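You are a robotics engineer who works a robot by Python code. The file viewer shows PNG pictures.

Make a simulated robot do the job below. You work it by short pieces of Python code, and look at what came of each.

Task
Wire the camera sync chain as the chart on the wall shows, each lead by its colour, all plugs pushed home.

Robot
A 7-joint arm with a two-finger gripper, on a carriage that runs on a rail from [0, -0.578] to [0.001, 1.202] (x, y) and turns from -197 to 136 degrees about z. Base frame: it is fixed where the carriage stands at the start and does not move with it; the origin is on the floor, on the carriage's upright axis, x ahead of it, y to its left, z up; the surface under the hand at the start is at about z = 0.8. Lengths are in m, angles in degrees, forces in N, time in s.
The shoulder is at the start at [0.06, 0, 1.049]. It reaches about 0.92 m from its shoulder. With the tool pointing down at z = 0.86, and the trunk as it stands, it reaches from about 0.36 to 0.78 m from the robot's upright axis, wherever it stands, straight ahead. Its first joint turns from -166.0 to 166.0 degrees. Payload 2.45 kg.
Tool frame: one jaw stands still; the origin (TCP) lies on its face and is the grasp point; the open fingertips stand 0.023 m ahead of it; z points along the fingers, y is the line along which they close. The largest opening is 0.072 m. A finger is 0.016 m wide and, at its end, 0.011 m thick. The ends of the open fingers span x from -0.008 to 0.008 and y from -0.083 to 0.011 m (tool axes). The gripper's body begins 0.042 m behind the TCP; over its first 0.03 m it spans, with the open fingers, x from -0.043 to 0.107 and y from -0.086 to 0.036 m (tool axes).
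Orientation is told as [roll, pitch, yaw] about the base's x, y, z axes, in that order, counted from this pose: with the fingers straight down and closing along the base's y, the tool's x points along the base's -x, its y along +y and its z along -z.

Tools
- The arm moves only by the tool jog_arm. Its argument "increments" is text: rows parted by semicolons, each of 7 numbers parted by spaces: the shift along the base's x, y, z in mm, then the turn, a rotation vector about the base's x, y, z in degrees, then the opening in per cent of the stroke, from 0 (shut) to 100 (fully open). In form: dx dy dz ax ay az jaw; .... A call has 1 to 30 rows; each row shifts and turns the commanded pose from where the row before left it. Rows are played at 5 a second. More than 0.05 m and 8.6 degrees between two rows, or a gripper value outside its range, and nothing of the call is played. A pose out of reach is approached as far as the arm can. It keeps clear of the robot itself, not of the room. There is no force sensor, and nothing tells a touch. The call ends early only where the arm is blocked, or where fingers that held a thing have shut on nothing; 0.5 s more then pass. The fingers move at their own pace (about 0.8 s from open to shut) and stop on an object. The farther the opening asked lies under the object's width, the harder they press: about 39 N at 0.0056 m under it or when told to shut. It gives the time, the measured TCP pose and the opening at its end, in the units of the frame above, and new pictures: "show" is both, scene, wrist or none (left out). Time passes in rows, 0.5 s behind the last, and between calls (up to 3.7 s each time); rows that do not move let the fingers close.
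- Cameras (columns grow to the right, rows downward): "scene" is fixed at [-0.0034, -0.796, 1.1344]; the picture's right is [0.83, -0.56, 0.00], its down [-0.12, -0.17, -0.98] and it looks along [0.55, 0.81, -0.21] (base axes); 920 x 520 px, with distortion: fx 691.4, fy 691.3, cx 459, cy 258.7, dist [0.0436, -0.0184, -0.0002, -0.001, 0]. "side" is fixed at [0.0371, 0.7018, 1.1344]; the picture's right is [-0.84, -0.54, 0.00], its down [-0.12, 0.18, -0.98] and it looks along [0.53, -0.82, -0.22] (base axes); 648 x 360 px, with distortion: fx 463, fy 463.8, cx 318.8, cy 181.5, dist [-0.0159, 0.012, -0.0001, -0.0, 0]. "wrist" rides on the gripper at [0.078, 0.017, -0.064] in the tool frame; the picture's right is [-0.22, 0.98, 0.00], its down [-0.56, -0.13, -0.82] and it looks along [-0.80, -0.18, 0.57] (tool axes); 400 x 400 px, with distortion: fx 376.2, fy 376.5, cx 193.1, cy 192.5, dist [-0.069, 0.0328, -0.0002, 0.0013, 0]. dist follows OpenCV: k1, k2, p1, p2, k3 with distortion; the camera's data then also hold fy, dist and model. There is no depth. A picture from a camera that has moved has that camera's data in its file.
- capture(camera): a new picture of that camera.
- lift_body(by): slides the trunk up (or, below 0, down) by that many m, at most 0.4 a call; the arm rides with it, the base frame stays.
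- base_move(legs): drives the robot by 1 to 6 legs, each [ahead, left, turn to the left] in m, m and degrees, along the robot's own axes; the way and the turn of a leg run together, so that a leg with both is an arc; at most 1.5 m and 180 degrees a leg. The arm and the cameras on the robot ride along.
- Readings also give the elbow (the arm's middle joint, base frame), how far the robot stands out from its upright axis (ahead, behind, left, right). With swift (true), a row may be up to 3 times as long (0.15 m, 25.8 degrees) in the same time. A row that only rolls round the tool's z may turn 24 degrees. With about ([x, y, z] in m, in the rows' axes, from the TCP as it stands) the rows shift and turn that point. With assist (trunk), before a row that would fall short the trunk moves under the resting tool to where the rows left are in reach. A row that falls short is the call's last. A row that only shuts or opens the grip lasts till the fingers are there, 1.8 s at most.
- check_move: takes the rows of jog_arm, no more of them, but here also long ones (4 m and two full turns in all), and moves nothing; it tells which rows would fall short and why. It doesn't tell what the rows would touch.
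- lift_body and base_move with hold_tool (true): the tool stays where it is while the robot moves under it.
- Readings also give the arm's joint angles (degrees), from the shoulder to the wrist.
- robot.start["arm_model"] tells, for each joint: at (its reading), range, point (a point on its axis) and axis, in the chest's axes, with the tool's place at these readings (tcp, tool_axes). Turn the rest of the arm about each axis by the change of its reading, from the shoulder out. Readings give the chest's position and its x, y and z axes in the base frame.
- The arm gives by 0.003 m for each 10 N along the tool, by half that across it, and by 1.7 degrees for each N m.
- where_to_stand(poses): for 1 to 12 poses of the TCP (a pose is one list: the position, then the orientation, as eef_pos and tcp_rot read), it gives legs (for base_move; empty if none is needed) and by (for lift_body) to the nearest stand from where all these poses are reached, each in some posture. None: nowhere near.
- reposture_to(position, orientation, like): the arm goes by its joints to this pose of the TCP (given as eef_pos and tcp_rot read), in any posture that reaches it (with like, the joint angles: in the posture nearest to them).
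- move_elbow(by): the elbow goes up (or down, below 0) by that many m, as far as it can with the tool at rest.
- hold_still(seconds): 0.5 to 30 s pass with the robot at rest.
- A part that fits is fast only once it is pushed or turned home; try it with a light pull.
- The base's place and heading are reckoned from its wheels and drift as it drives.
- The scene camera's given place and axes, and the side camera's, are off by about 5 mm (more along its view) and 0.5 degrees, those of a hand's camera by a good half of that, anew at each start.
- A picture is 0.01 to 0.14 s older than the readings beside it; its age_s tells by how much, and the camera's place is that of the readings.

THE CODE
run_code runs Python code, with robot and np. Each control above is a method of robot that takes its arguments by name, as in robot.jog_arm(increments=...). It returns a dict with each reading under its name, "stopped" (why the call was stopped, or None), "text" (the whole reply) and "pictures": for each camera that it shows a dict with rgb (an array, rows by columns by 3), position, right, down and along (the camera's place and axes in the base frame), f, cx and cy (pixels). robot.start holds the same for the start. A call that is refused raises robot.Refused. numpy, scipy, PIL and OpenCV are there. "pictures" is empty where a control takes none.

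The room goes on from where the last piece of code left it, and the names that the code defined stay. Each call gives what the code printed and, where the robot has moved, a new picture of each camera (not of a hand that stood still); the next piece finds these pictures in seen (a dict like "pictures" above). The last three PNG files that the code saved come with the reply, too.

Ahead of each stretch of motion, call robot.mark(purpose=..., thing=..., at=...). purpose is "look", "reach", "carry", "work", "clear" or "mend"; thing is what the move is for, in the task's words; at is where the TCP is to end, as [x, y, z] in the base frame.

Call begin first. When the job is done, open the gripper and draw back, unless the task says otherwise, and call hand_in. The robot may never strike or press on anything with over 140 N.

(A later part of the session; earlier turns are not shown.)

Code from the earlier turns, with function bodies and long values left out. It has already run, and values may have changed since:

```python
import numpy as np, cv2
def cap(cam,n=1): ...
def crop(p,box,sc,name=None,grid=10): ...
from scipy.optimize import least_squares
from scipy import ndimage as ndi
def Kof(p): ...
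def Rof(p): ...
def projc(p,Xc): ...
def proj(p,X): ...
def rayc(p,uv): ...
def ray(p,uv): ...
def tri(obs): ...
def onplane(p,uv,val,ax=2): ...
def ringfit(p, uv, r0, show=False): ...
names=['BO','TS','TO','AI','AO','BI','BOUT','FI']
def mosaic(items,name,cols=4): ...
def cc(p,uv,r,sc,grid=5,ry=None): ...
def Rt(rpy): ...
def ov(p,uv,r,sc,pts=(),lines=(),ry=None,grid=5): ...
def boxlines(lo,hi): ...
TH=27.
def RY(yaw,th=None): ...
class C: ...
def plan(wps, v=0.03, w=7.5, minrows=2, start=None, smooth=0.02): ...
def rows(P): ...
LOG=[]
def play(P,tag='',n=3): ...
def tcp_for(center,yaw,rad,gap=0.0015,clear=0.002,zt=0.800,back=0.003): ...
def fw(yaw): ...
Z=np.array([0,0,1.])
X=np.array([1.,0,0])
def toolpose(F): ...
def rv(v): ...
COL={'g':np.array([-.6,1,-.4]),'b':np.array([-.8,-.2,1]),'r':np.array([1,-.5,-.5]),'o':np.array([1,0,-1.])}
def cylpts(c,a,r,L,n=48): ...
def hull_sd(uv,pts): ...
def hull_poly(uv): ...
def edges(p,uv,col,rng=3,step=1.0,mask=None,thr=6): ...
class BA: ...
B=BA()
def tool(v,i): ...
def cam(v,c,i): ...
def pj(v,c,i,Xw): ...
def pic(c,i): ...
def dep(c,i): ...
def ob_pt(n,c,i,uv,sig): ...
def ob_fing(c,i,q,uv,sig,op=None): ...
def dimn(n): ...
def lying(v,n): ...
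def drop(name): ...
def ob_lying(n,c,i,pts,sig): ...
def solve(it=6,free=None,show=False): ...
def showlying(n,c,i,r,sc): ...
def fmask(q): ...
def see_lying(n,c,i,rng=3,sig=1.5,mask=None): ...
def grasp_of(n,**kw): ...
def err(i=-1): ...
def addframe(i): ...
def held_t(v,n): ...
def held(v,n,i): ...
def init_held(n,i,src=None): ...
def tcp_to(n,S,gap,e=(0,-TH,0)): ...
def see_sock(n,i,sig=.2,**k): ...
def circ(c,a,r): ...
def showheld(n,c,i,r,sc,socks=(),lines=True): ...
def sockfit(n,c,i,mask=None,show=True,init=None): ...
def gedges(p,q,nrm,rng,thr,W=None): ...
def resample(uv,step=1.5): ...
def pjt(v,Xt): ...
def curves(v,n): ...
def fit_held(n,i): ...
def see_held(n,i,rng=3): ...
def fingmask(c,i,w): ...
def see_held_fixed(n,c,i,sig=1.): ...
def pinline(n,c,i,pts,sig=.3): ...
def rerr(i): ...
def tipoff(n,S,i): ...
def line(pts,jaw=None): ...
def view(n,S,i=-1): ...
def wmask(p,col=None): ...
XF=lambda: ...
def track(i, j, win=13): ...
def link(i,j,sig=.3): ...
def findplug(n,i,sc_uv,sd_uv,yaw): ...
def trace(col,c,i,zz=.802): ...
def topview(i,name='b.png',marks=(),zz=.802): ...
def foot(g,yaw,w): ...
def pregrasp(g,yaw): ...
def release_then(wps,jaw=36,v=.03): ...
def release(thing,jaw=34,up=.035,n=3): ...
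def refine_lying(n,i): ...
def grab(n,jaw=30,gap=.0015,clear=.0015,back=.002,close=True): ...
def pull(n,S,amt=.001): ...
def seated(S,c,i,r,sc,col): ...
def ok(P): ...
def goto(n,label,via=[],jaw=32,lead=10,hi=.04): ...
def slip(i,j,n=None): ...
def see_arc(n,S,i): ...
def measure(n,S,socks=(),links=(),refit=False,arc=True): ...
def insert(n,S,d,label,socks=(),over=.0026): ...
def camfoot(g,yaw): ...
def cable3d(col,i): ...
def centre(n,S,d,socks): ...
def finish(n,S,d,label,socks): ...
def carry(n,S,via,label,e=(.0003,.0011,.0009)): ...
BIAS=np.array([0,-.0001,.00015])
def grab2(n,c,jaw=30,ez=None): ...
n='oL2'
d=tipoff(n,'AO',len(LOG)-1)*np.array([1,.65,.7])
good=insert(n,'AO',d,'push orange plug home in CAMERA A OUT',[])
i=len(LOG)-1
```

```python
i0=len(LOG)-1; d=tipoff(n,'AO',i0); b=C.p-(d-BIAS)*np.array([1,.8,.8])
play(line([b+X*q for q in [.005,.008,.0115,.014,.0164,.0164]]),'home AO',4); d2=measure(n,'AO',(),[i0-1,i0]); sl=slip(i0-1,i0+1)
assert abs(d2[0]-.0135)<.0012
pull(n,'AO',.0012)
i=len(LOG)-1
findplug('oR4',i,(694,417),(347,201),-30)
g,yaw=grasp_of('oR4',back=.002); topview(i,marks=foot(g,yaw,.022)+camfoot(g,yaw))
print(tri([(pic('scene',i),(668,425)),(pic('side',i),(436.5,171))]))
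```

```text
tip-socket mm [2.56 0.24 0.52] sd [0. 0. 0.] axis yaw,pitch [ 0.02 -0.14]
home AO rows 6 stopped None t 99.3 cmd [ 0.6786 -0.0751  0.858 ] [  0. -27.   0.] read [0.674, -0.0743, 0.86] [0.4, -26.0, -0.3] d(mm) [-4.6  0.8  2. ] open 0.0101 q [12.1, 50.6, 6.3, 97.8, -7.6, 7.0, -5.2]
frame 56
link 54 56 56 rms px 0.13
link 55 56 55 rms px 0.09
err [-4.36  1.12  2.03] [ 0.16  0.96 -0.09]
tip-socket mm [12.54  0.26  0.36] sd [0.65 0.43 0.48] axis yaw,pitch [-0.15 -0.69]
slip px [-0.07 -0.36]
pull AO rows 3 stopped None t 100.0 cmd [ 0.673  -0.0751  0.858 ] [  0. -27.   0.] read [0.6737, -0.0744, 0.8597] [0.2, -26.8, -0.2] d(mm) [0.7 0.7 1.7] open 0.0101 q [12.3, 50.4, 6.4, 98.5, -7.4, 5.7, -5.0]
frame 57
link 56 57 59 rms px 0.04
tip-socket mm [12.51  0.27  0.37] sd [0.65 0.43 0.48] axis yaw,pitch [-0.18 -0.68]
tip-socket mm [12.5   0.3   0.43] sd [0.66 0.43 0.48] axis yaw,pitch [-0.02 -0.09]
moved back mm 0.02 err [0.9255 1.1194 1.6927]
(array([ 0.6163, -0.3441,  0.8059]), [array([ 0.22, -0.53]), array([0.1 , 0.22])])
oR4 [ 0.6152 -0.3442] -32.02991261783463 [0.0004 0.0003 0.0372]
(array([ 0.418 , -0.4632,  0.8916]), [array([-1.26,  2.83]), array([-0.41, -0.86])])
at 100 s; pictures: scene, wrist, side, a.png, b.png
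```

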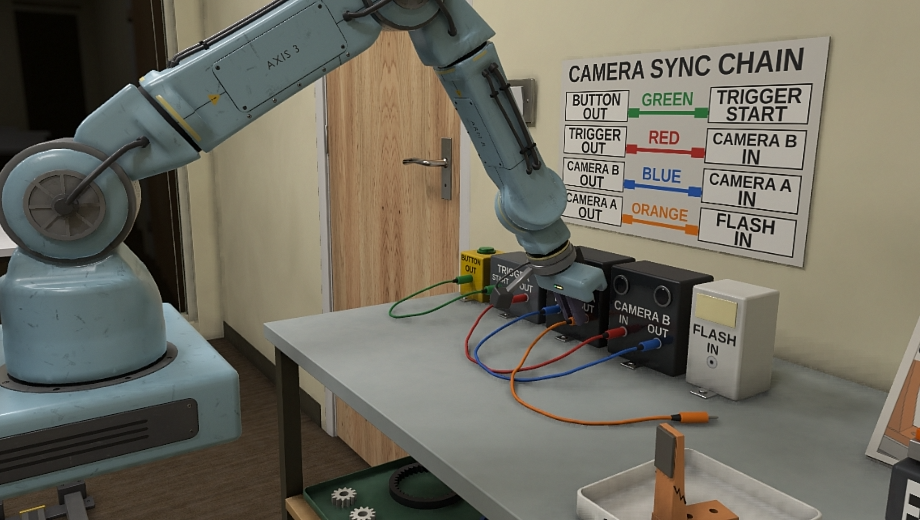

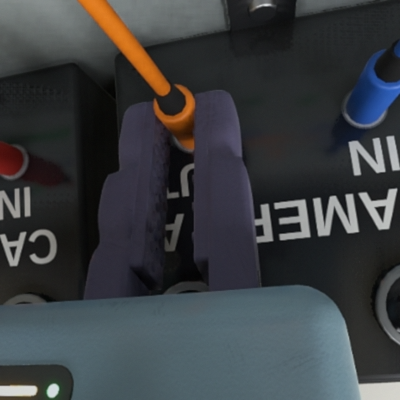

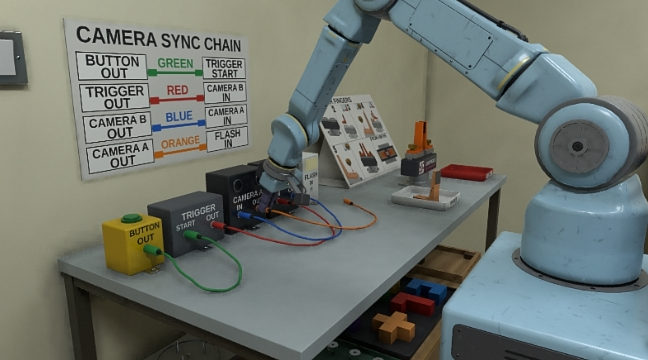

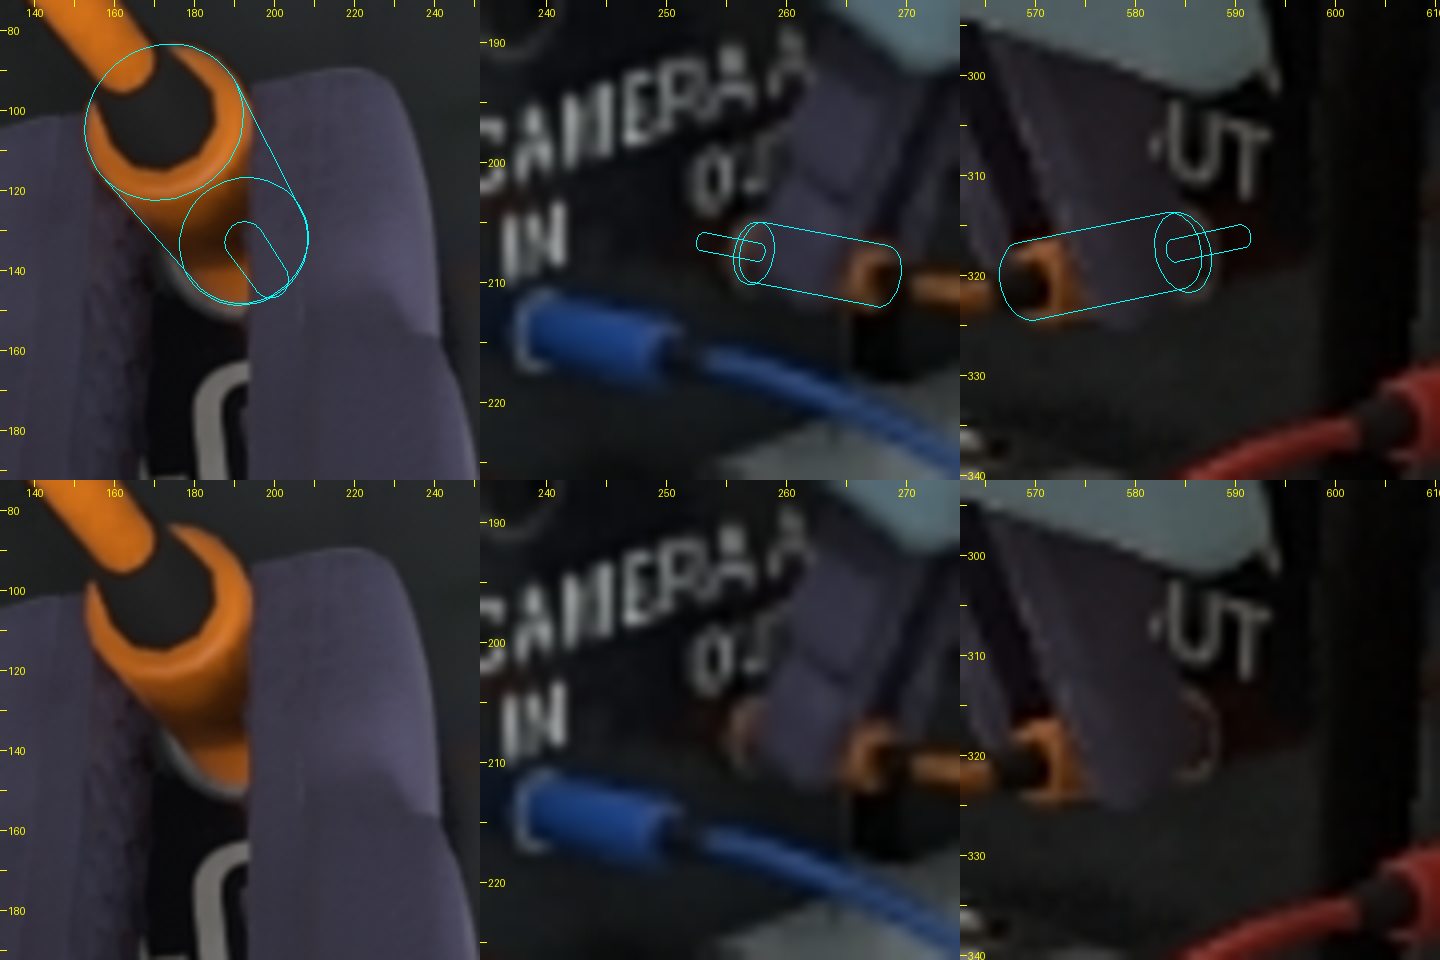

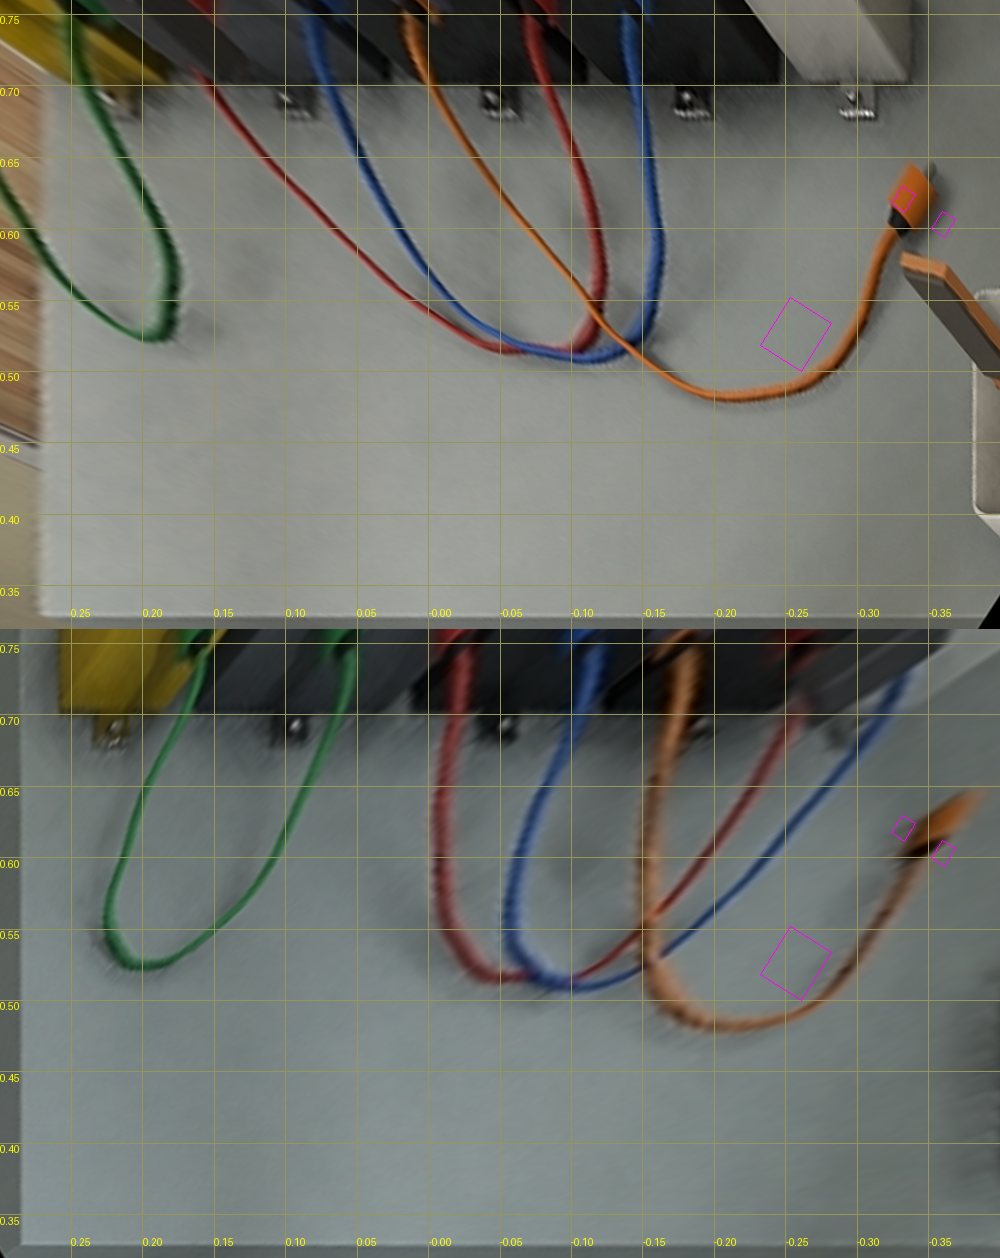

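```python
F=release('orange lead plug in CAMERA A OUT',jaw=32); err()
i=goto('oR4','orange lead, free plug',lead=3,hi=.036,jaw=30)
mosaic([showlying('oR4','wrist',i,60,4),seated('AO','side',i-1,20,12,'o'),seated('AO','scene',i-1,20,12,'o'),cc(LOG[i-1]['wrist'],(180,60),60,4,10)],'a.png',2)
```

```text
release rows 4 stopped None t 101.5 cmd [ 0.6571 -0.0721  0.8892] [  0. -27.   0.] read [0.6577, -0.0718, 0.8906] [0.2, -26.7, -0.2] d(mm) [0.6 0.3 1.4] open 0.0234 q [12.6, 45.6, 6.7, 102.6, -7.3, 6.4, -5.0]
frame 58
pre oR4 rows 12 stopped None t 104.4 cmd [ 0.5968 -0.317   0.8477] [  0.     -27.     -32.0299] read [0.5972, -0.3155, 0.8497] [0.3, -26.9, -32.3] d(mm) [0.4 1.5 2. ] open 0.0234 q [29.5, 51.7, -1.1, 97.6, -0.8, 4.3, 1.0]
frame 59
[0.0011 0.0015 0.0018] [ 0.1108  0.0802 -0.2421]
oR4 [ 0.6154 -0.344 ] -30.47009240359954 [0.0003 0.0003 0.0087] err [0.0007 0.0007 0.0019]
at 104 s; pictures: scene, wrist, side, a.png
```

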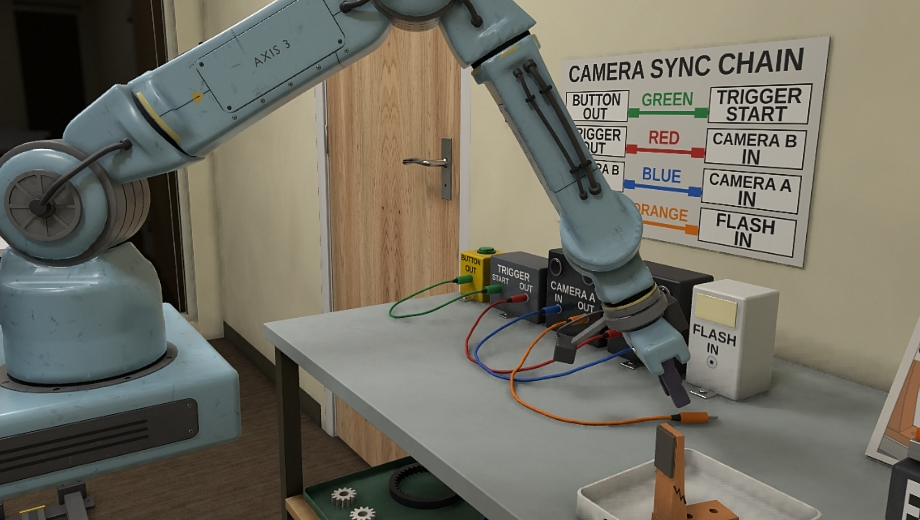

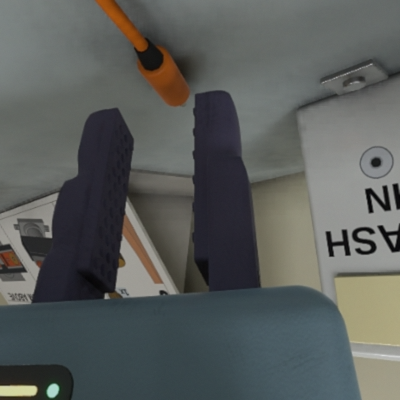

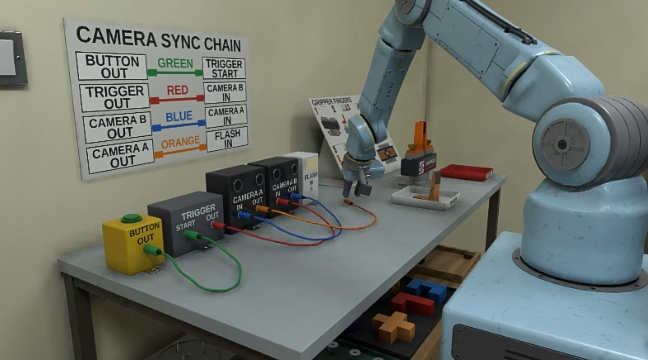

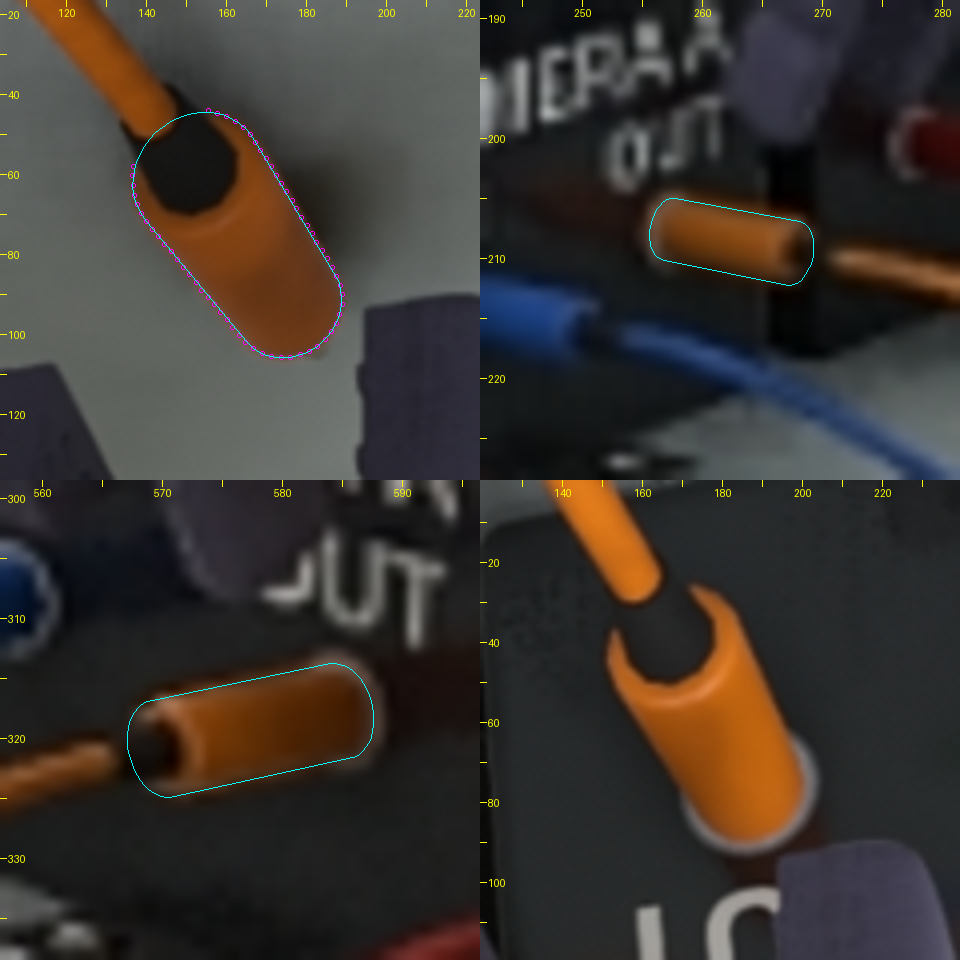

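```python
def see_hole(S,i):
    u0=sockfit(S,'wrist',i,show=False); g=LOG[i]['wrist']['rgb'].astype(float).mean(2)
    for _ in range(3):
        ys,xs=np.mgrid[0:400,0:400]; r=np.hypot(xs-u0[0],ys-u0[1]); m=r<9; bg=np.median(g[(r>8)&(r<10)]); w=np.clip(bg-g-8,0,None)*m
        u0=np.array([(w*xs).sum(),(w*ys).sum()])/w.sum()
    print(S,i,u0,u0-pj(B.v,'wrist',i,B.v[S])[0]); drop(f'{S}/wrist/{i}'); ob_pt(S,'wrist',i,u0,.2)
for k in(36,37,59): see_hole('FI',k)
link(36,59); solve(2); print(B.v['FI'],err(59))
n='oR4';C.n=n
i=grab2(n,'scene')
carry(n,'FI',lambda t:[(C.p+np.array([.002,.006,.026]),(0,-TH,C.e[2]+6),0)],'orange lead plug to FLASH IN',e=(0,.0004,.0018))
d=measure(n,'FI',[],[59,36,37,29],refit=True,arc=False); slip(i,i+1)
```

```text
FI 36 [ 21.2805 174.0655] [ 0.0215 -0.0442]
FI 37 [ 12.2265 171.6884] [-0.0286 -0.0793]
FI 59 [375.6585 161.9216] [0.3313 1.039 ]
link 36 59 14 rms px 0.15
[ 0.7026 -0.2993  0.8395] [0.0006 0.0008 0.0017]
down oR4 rows 5 stopped None t 105.7 cmd [ 0.608  -0.3322  0.8238] [  0.     -27.     -30.4637] read [0.6083, -0.3317, 0.8261] [0.3, -26.9, -30.7] d(mm) [0.3 0.5 2.3] open 0.0234 q [31.8, 55.8, 0.8, 93.1, -2.4, 4.9, -1.0]
frame 60
oR4 [ 0.6151 -0.3438] -30.61479287266978 [0.0002 0.0001 0.0068] err [-0.0002  0.0009  0.0025]
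dz 0.0008138108079868145 off -0.00026789622715303233
close oR4 rows 2 stopped None t 106.6 cmd [ 0.608  -0.3322  0.8229] [  0.     -27.     -30.4637] read [0.6084, -0.3317, 0.8262] [0.3, -26.9, -30.7] d(mm) [0.4 0.5 3.3] open 0.0105 q [31.8, 55.8, 0.8, 93.1, -2.4, 4.9, -1.0]
frame 61
held [ 0.0125 -0.0058 -0.0203  0.      0.    ]
held [ 0.0125 -0.0056 -0.0204  0.0053 -0.0021] [0.0008 0.0002 0.0003 0.0097 0.0094]
[ 0.0123 -0.0056 -0.0204  0.0034 -0.0029]
[ 0.6569 -0.2942  0.8579]
pre FI rows 8 stopped None t 108.6 cmd [ 0.6569 -0.2942  0.8579] [  0. -27.   0.] read [0.6583, -0.2936, 0.8602] [0.0, -26.9, -0.3] d(mm) [1.4 0.6 2.3] open 0.0105 q [42.8, 57.8, 22.2, 84.9, -18.7, 19.4, -26.4]
frame 62
link 59 62 4 rms px 0.05
link 36 62 7 rms px 0.11
link 29 62 6 rms px 0.1
held [ 0.0124 -0.0055 -0.0204  0.0033 -0.0016] [0.0003 0.0001 0.0001 0.008  0.0082]
err [0.26 1.02 1.  ] [-0.15  0.23 -0.27]
tip-socket mm [-4.29  0.53 -0.99] sd [0.59 0.4  0.39] axis yaw,pitch [-0.37 -0.05]
slip px [ 0.1 -0.1]
at 109 s; pictures: scene, wrist, side, a.png
```

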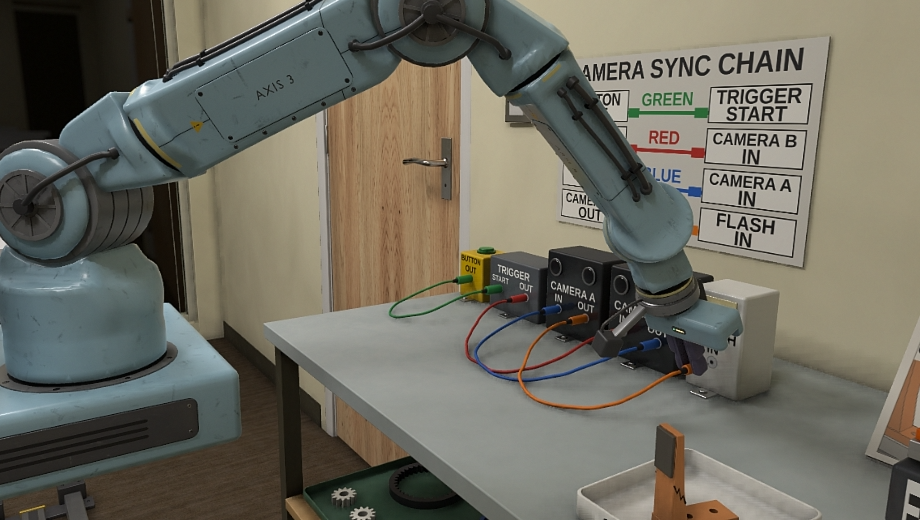

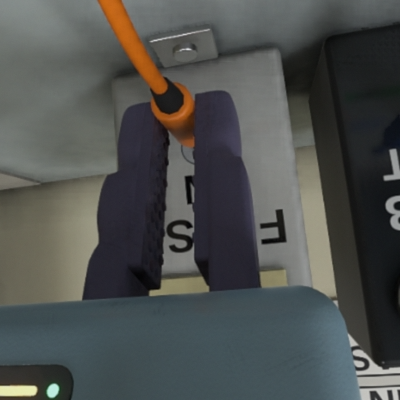

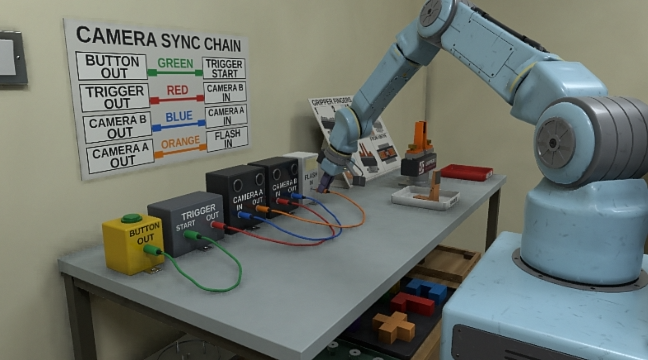

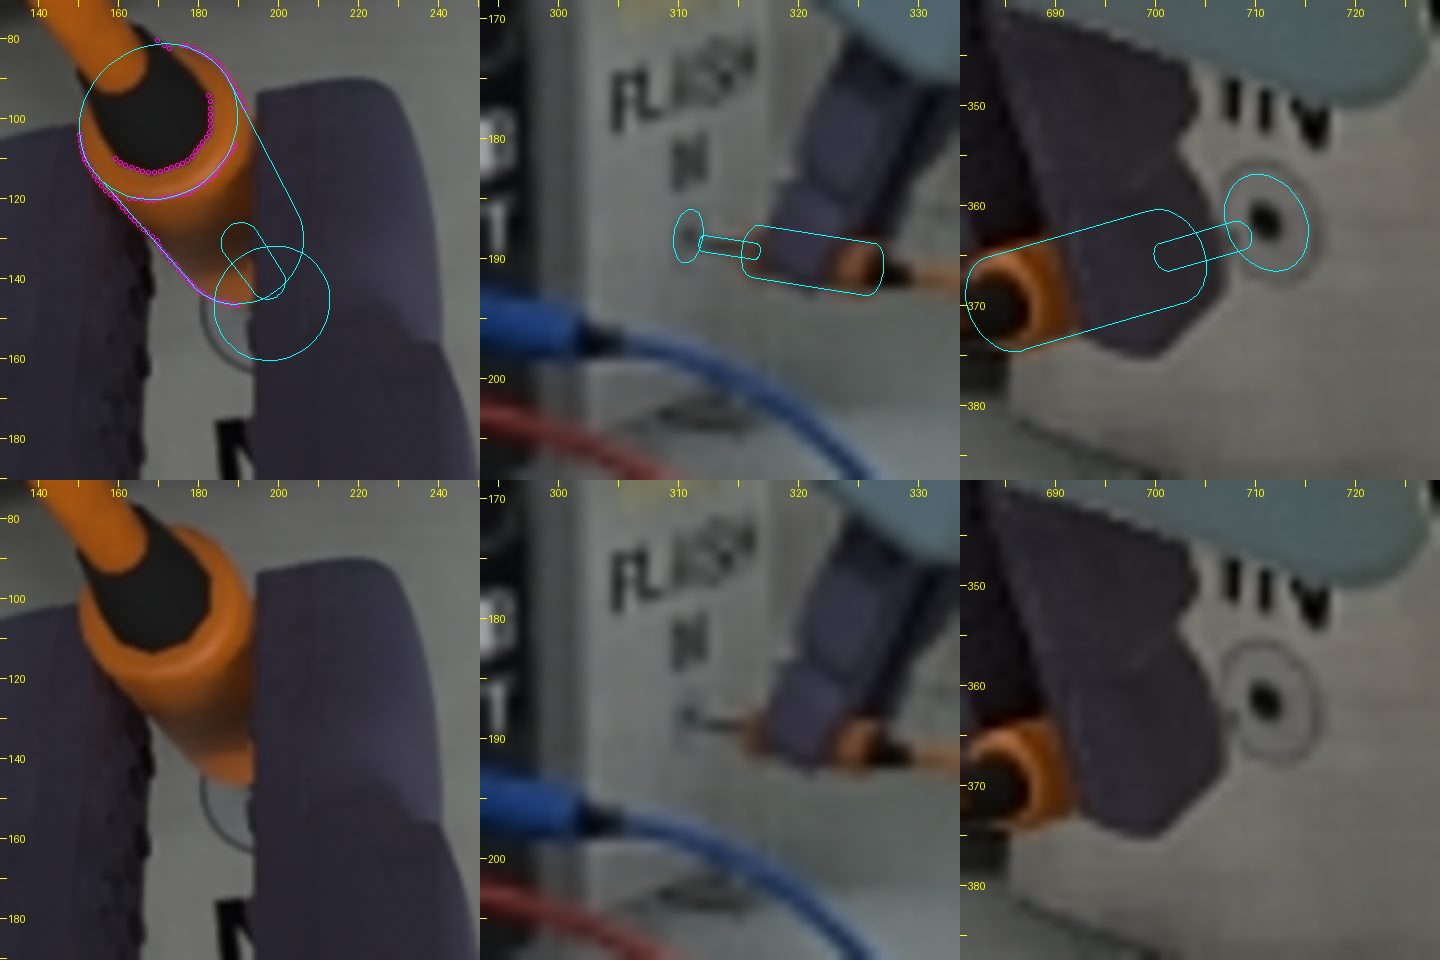

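```python
d=tipoff(n,'FI',len(LOG)-1)*np.array([1,1.1,.7])
good=insert(n,'FI',d,'push orange plug home in FLASH IN',[]); print(good)
if good: pull(n,'FI',.0013)
```

```text
tip-socket mm [-4.29  0.53 -0.99] sd [0.59 0.4  0.39] axis yaw,pitch [-0.37 -0.05]
in FI rows 4 stopped None t 109.8 cmd [ 0.6652 -0.2949  0.8588] [  0. -27.   0.] read [0.6643, -0.2944, 0.8605] [0.1, -26.7, -0.3] d(mm) [-0.9  0.5  1.7] open 0.0105 q [42.2, 58.4, 22.2, 82.9, -19.0, 21.1, -26.9]
frame 63
link 62 63 12 rms px 0.87
err [-0.44  1.03  1.37] [-0.08  0.31 -0.22]
tip-socket mm [ 3.25 -0.1   0.15] sd [0.6  0.4  0.39] axis yaw,pitch [-0.31 -0.13]
slip px [-0.02  0.01]
home FI rows 5 stopped None t 110.9 cmd [ 0.6778 -0.2949  0.8588] [  0. -27.   0.] read [0.6746, -0.2938, 0.8596] [0.2, -26.4, -0.4] d(mm) [-3.2  1.1  0.8] open 0.0105 q [41.2, 59.4, 21.9, 80.2, -19.3, 23.1, -27.2]
frame 64
link 62 64 7 rms px 0.11
link 63 64 8 rms px 0.07
err [-3.66  1.07  1.6 ] [ 0.05  0.66 -0.19]
tip-socket mm [12.5  -0.02  0.11] sd [0.61 0.4  0.39] axis yaw,pitch [-0.29 -0.48]
slip px [-0.   -0.03]
True
pull FI rows 3 stopped None t 111.6 cmd [ 0.6728 -0.2949  0.8588] [  0. -27.   0.] read [0.6745, -0.2938, 0.8592] [0.0, -27.0, -0.2] d(mm) [1.7 1.1 0.4] open 0.0105 q [41.5, 59.2, 22.1, 80.9, -19.1, 22.0, -27.0]
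frame 65
link 64 65 17 rms px 0.04
tip-socket mm [12.38 -0.02  0.13] sd [0.6  0.4  0.39] axis yaw,pitch [-0.29 -0.48]
tip-socket mm [12.49 -0.01  0.19] sd [0.62 0.4  0.39] axis yaw,pitch [-0.24  0.15]
moved back mm -0.11 err [1.0522 1.1009 1.2084]
at 112 s; pictures: scene, wrist, side, a.png
```

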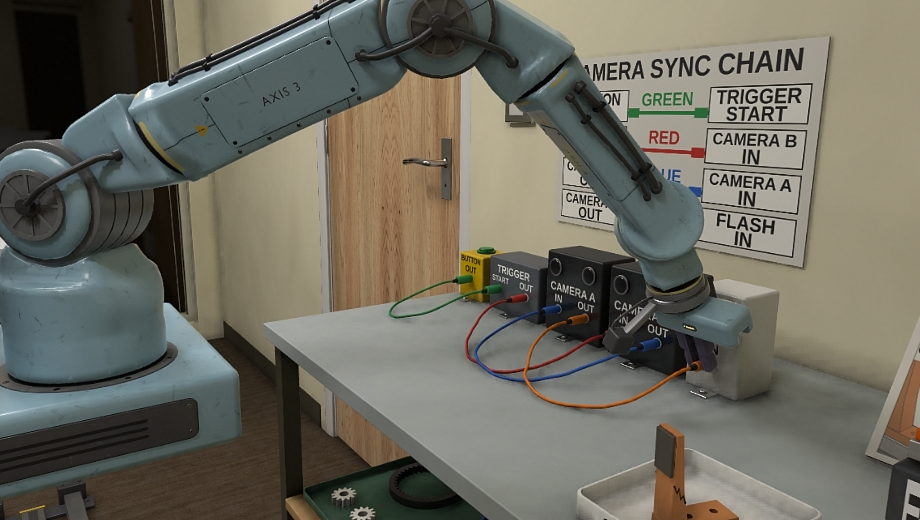

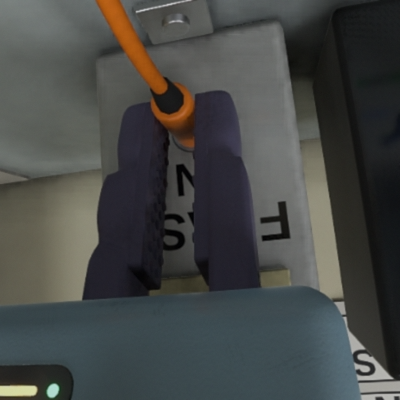

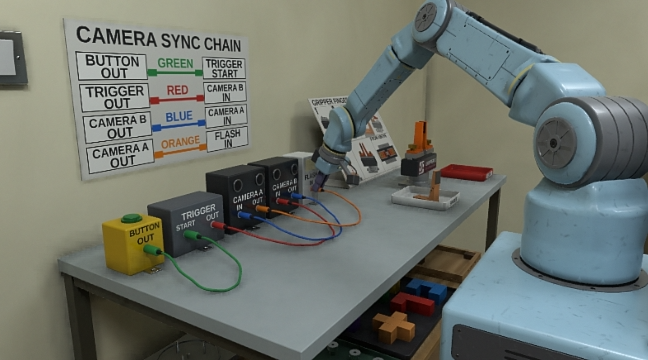

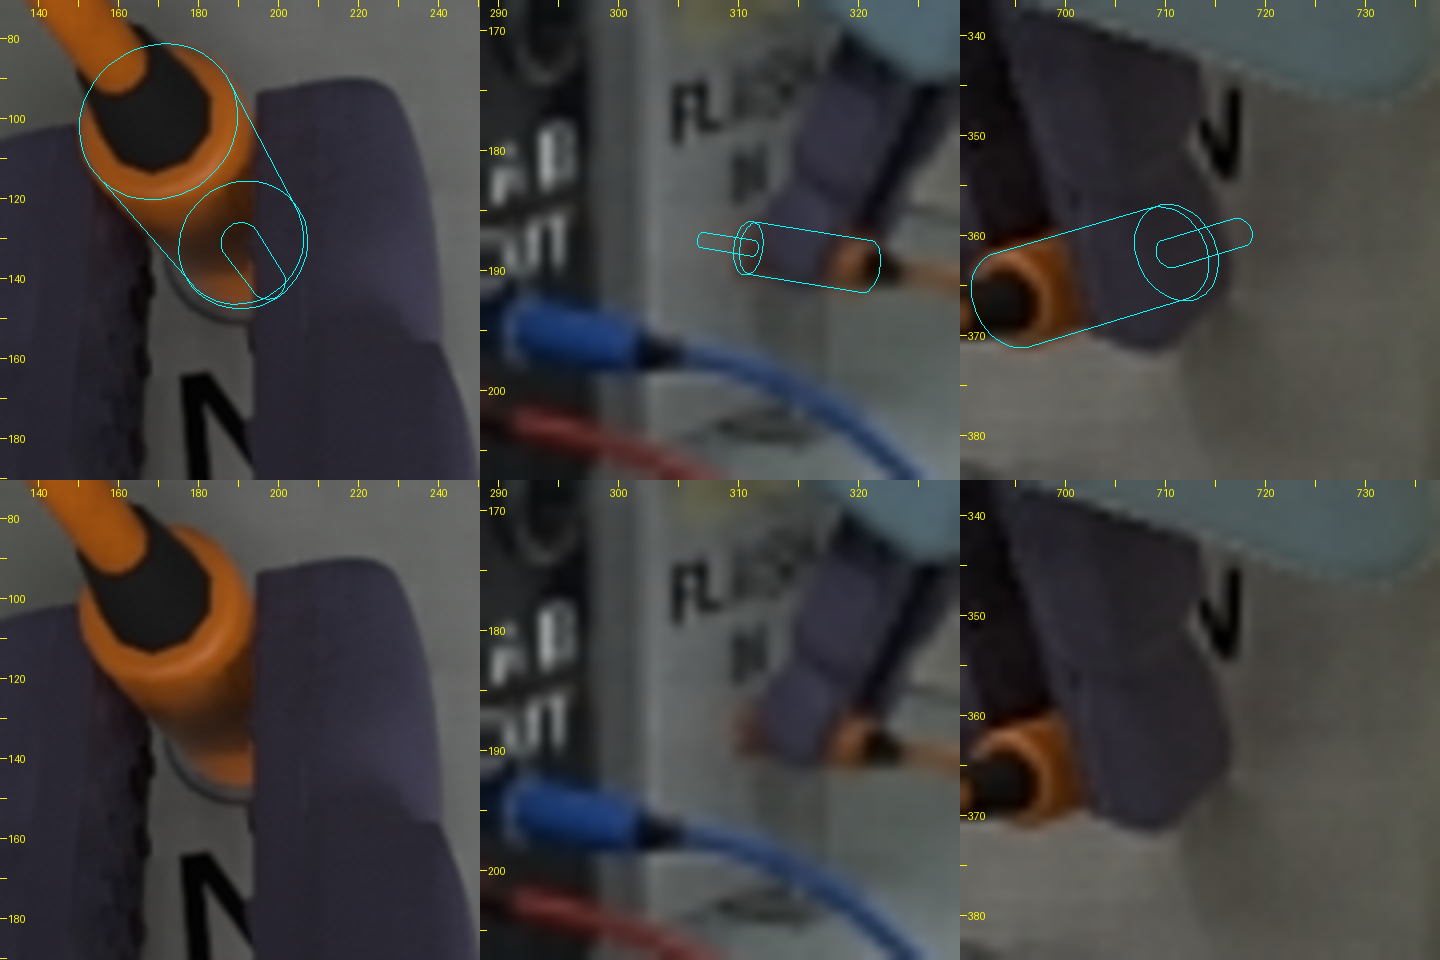

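```python
F=release('orange lead plug in FLASH IN',jaw=34); err(); ir=len(LOG)-1
end=np.array([.56,-.26,1.05])
P=plan([(end,(0,-15,0),100)]); assert ok(P)
robot.mark(purpose='clear',thing='the wired sync chain',at=end.tolist())
F=play(P,'clear',3); i=len(LOG)-1; err(i)
cols=dict(BO='g',TS='g',TO='r',AI='b',AO='o',BI='r',BOUT='b',FI='o')
mosaic([seated(S,'scene',i,22,8,cols[S]) for S in names]+[seated(S,'side',i,16,11,cols[S]) for S in names],'a.png',4)
rel=dict(BO=10,TS=18,TO=26,BI=33,BOUT=42,AI=50,AO=58,FI=ir)
mosaic([cc(LOG[rel[S]]['wrist'],(178,62),45,4,10) for S in names],'b.png',4)
crop(F['scene'],(380,230,800,430),3,'c.png',grid=0)
# how far each plug's boot ends from the socket face
for S in names:
    out=[]
    for c in('scene','side'):
        t=np.arange(.03,.052,.0001); u=pj(B.v,c,i,B.v[S]-np.outer(t,X)); g=F[c]['rgb'].astype(float)@COL[cols[S]]
        v=np.max([ndi.map_coordinates(g,[u[:,1]+dy,u[:,0]],order=1) for dy in(-.7,0,.7)],0); k=v[:120].argmin(); h=(v[k]+v[-30:].mean())/2
        out.append(round(t[k+np.argmax(v[k:]>h)]*1000,1))
    print(S,cols[S],out,round(np.mean(out),1))
```

```text
release rows 4 stopped None t 113.3 cmd [ 0.6569 -0.2919  0.89  ] [  0. -27.   0.] read [0.6577, -0.2901, 0.8913] [0.0, -27.0, -0.3] d(mm) [0.8 1.8 1.3] open 0.0244 q [43.0, 54.4, 22.9, 85.6, -18.6, 22.2, -27.0]
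frame 66
clear rows 8 stopped None t 115.4 cmd [ 0.56 -0.26  1.05] [  0. -15.   0.] read [0.5602, -0.259, 1.0523] [0.0, -15.1, -0.3] d(mm) [0.2 1.  2.3] open 0.0717 q [47.5, 32.0, 25.8, 95.2, -22.8, 49.0, -32.7]
frame 67
BO g [np.float64(39.3), np.float64(39.9)] 39.6
TS g [np.float64(39.0), np.float64(40.7)] 39.8
TO r [np.float64(39.3), np.float64(40.8)] 40.0
AI b [np.float64(38.7), np.float64(40.2)] 39.4
AO o [np.float64(38.2), np.float64(40.5)] 39.4
BI r [np.float64(40.2), np.float64(41.7)] 41.0
BOUT b [np.float64(38.7), np.float64(41.4)] 40.0
FI o [np.float64(38.0), np.float64(41.7)] 39.8
at 115 s; pictures: scene, wrist, side, a.png, b.png, c.png
```

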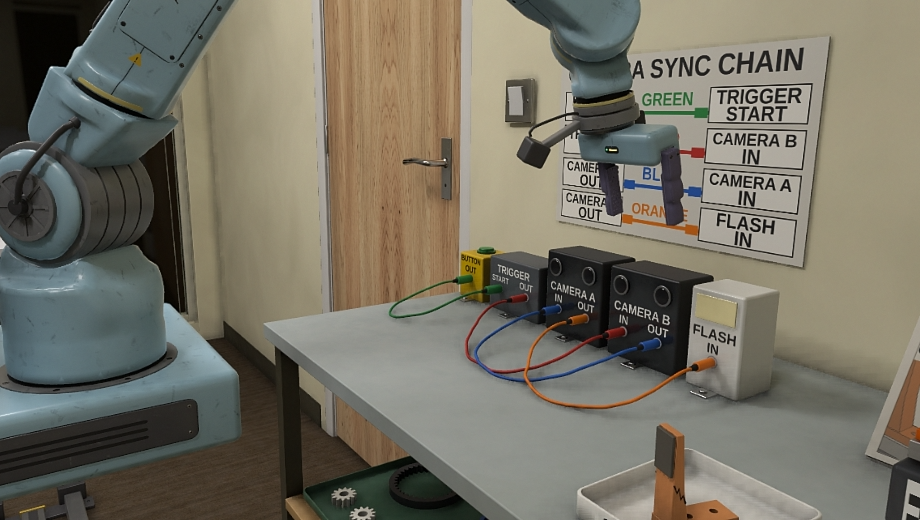

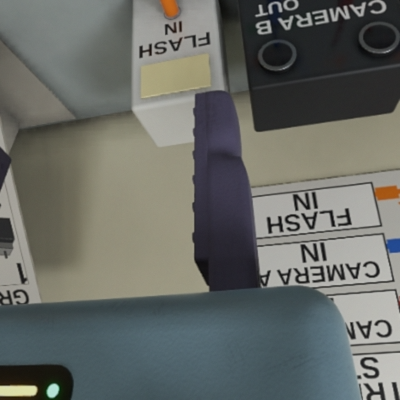

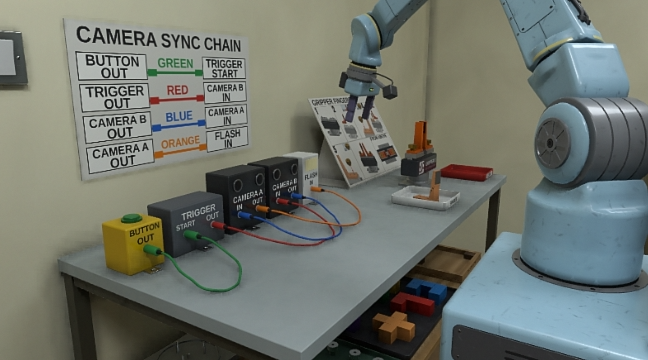

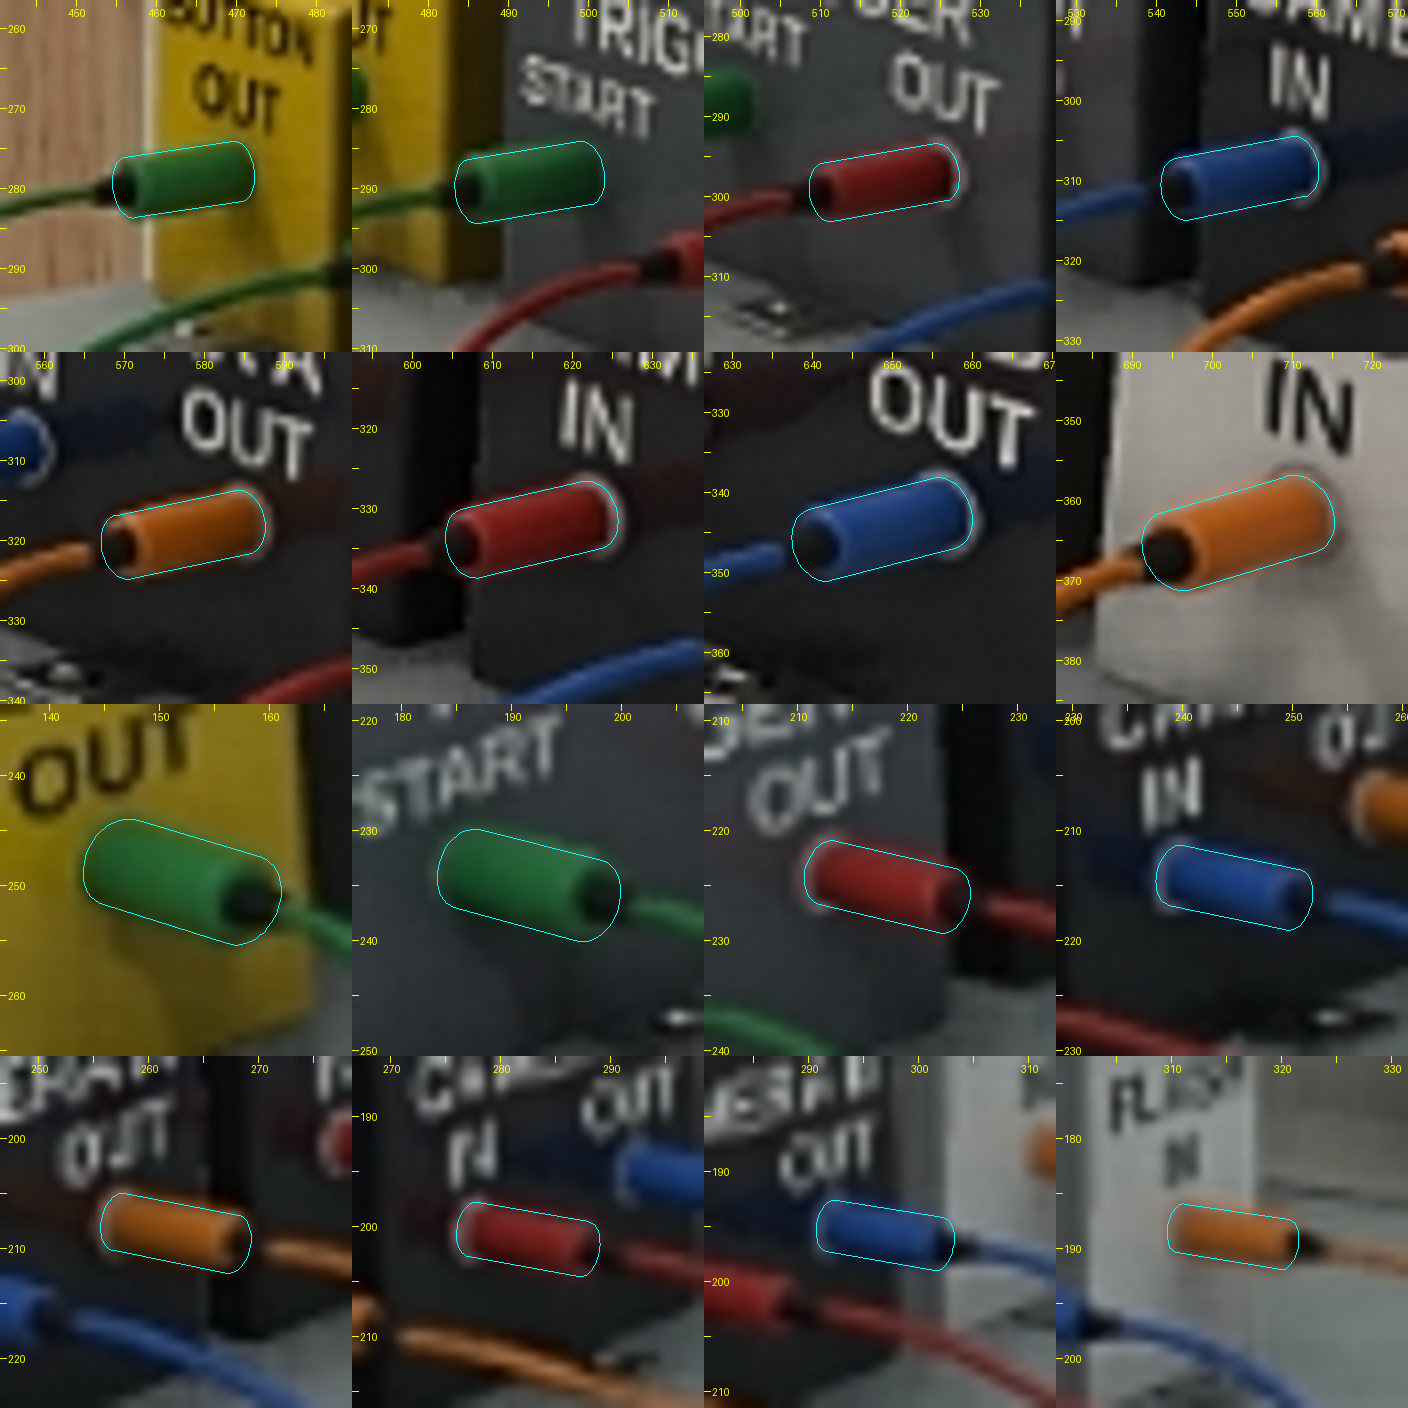

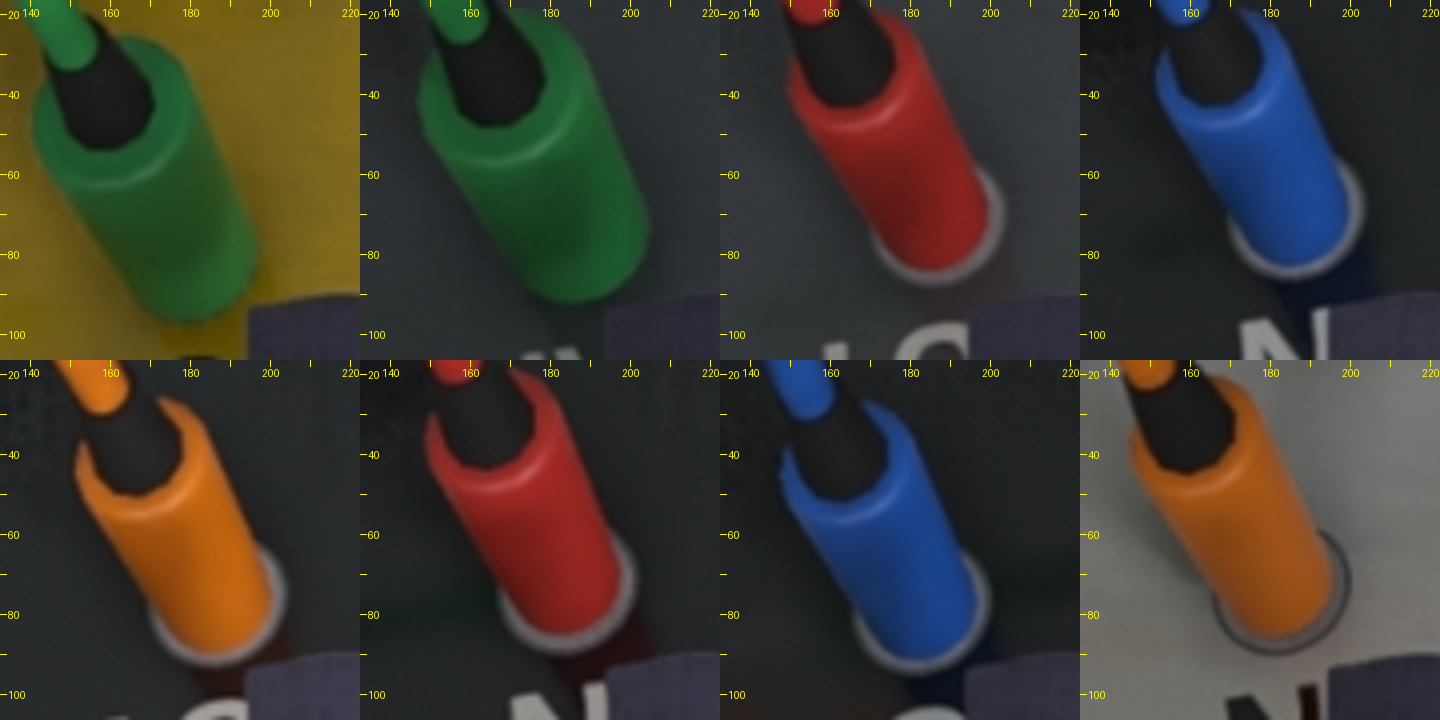

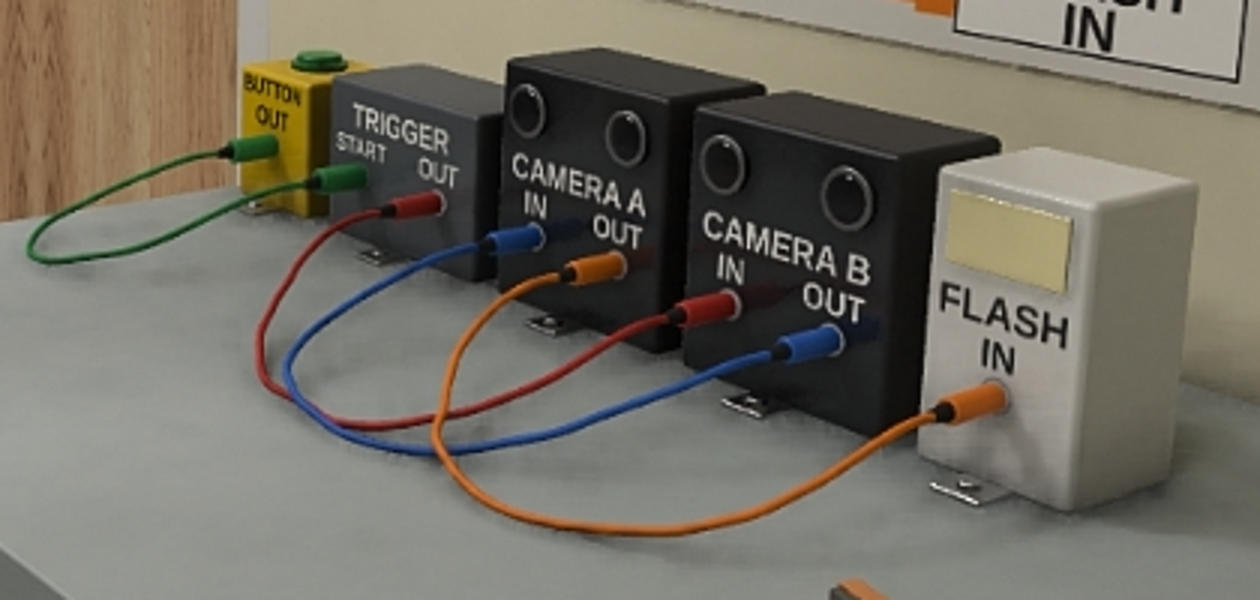

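```python
def fit_seat(S,frames):
    col=cols[S]; q=np.array([0,0,0,0,0,5.8]); 
    def geo(q):
        a=np.array([1,q[3]*.01,q[4]*.01]); a/=np.linalg.norm(a); return B.v[S]+q[:3]*1e-3-a*.015,a
    shifts={}
    for k in frames:
        ring=pj(B.v,'wrist',k,circ(B.v[S],X,.0072)); c,a=geo(q); full=pj(B.v,'wrist',k,cylpts(c,a,.0058,.03)); sh=np.zeros(2)
        for rng in(3,1.5):
            u,nr=resample(ring+sh,1.); m=(hull_sd(full+sh,u)>1.5)&(u[:,0]<397)&(u[:,0]>2); e=gedges(LOG[k]['wrist'],u[m],nr[m],rng,3,-np.ones(3)/1.7)
            sh=least_squares(lambda s_:hull_sd(ring+s_,e),sh+.5,loss='soft_l1').x
        shifts[k]=sh
    for it in range(3):
        c,a=geo(q); E={}
        for k in frames:
            full=pj(B.v,'wrist',k,cylpts(c,a,q[5]*1e-3,.03))+shifts[k]; rear=pj(B.v,'wrist',k,circ(c-a*.015,a,q[5]*1e-3))+shifts[k]; boot=pj(B.v,'wrist',k,circ(c-a*.015,a,.0038))+shifts[k]
            u,nr=resample(full); m=(hull_sd(rear,u)>1)&(u[:,0]<396)&(u[:,0]>3); e1=gedges(LOG[k]['wrist'],u[m],nr[m],2.5,3,-COL[col])
            u,nr=resample(boot); ax=full.mean(0)-rear.mean(0); m=(nr@ax>0)&(u[:,0]<396)&(u[:,0]>3); e2=gedges(LOG[k]['wrist'],u[m],nr[m],2.5,3,COL[col]); E[k]=(e1,e2)
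        def res(q):
            c,a=geo(q); return np.concatenate([np.r_[hull_sd(pj(B.v,'wrist',k,cylpts(c,a,q[5]*1e-3,.03))+shifts[k],E[k][0]),hull_sd(pj(B.v,'wrist',k,circ(c-a*.015,a,.0038))+shifts[k],E[k][1]) if len(E[k][1]) else []] for k in frames])
        r=least_squares(res,q,loss='soft_l1'); q=r.x
    print(S,q.round(2),np.sqrt(np.mean(r.fun**2)).round(2),{k:v.round(1).tolist() for k,v in shifts.items()})
fit_seat('BI',[33,36,37,39,41]); fit_seat('BI',[33,36,37,39,41,54,55]); fit_seat('AI',[50,54,55,57])
mosaic([cc(LOG[41]['wrist'],(365,100),35,8,10),cc(LOG[57]['wrist'],(365,100),35,8,10),cc(LOG[54]['wrist'],(35,165),35,8,10),cc(LOG[36]['wrist'],(365,110),35,8,10)],'a.png',2)
```

```text
BI [-1.57  0.27 -0.09  0.69 -0.36  5.98] 0.29 {33: [0.2, -0.1], 36: [-0.5, 0.0], 37: [-0.4, 0.2], 39: [-0.5, 0.2], 41: [-0.6, 0.3]}
BI [-1.75  0.21 -0.02  0.61 -0.32  5.97] 0.3 {33: [0.2, -0.1], 36: [-0.5, 0.0], 37: [-0.4, 0.2], 39: [-0.5, 0.2], 41: [-0.6, 0.3], 54: [0.5, -0.0], 55: [0.5, -0.1]}
AI [ 0.07  0.13 -0.08  2.57 -1.08  5.96] 0.3 {50: [-0.2, 0.1], 54: [-0.3, 0.0], 55: [-0.4, 0.0], 57: [-0.4, -0.1]}
at 115 s; pictures: a.png
```

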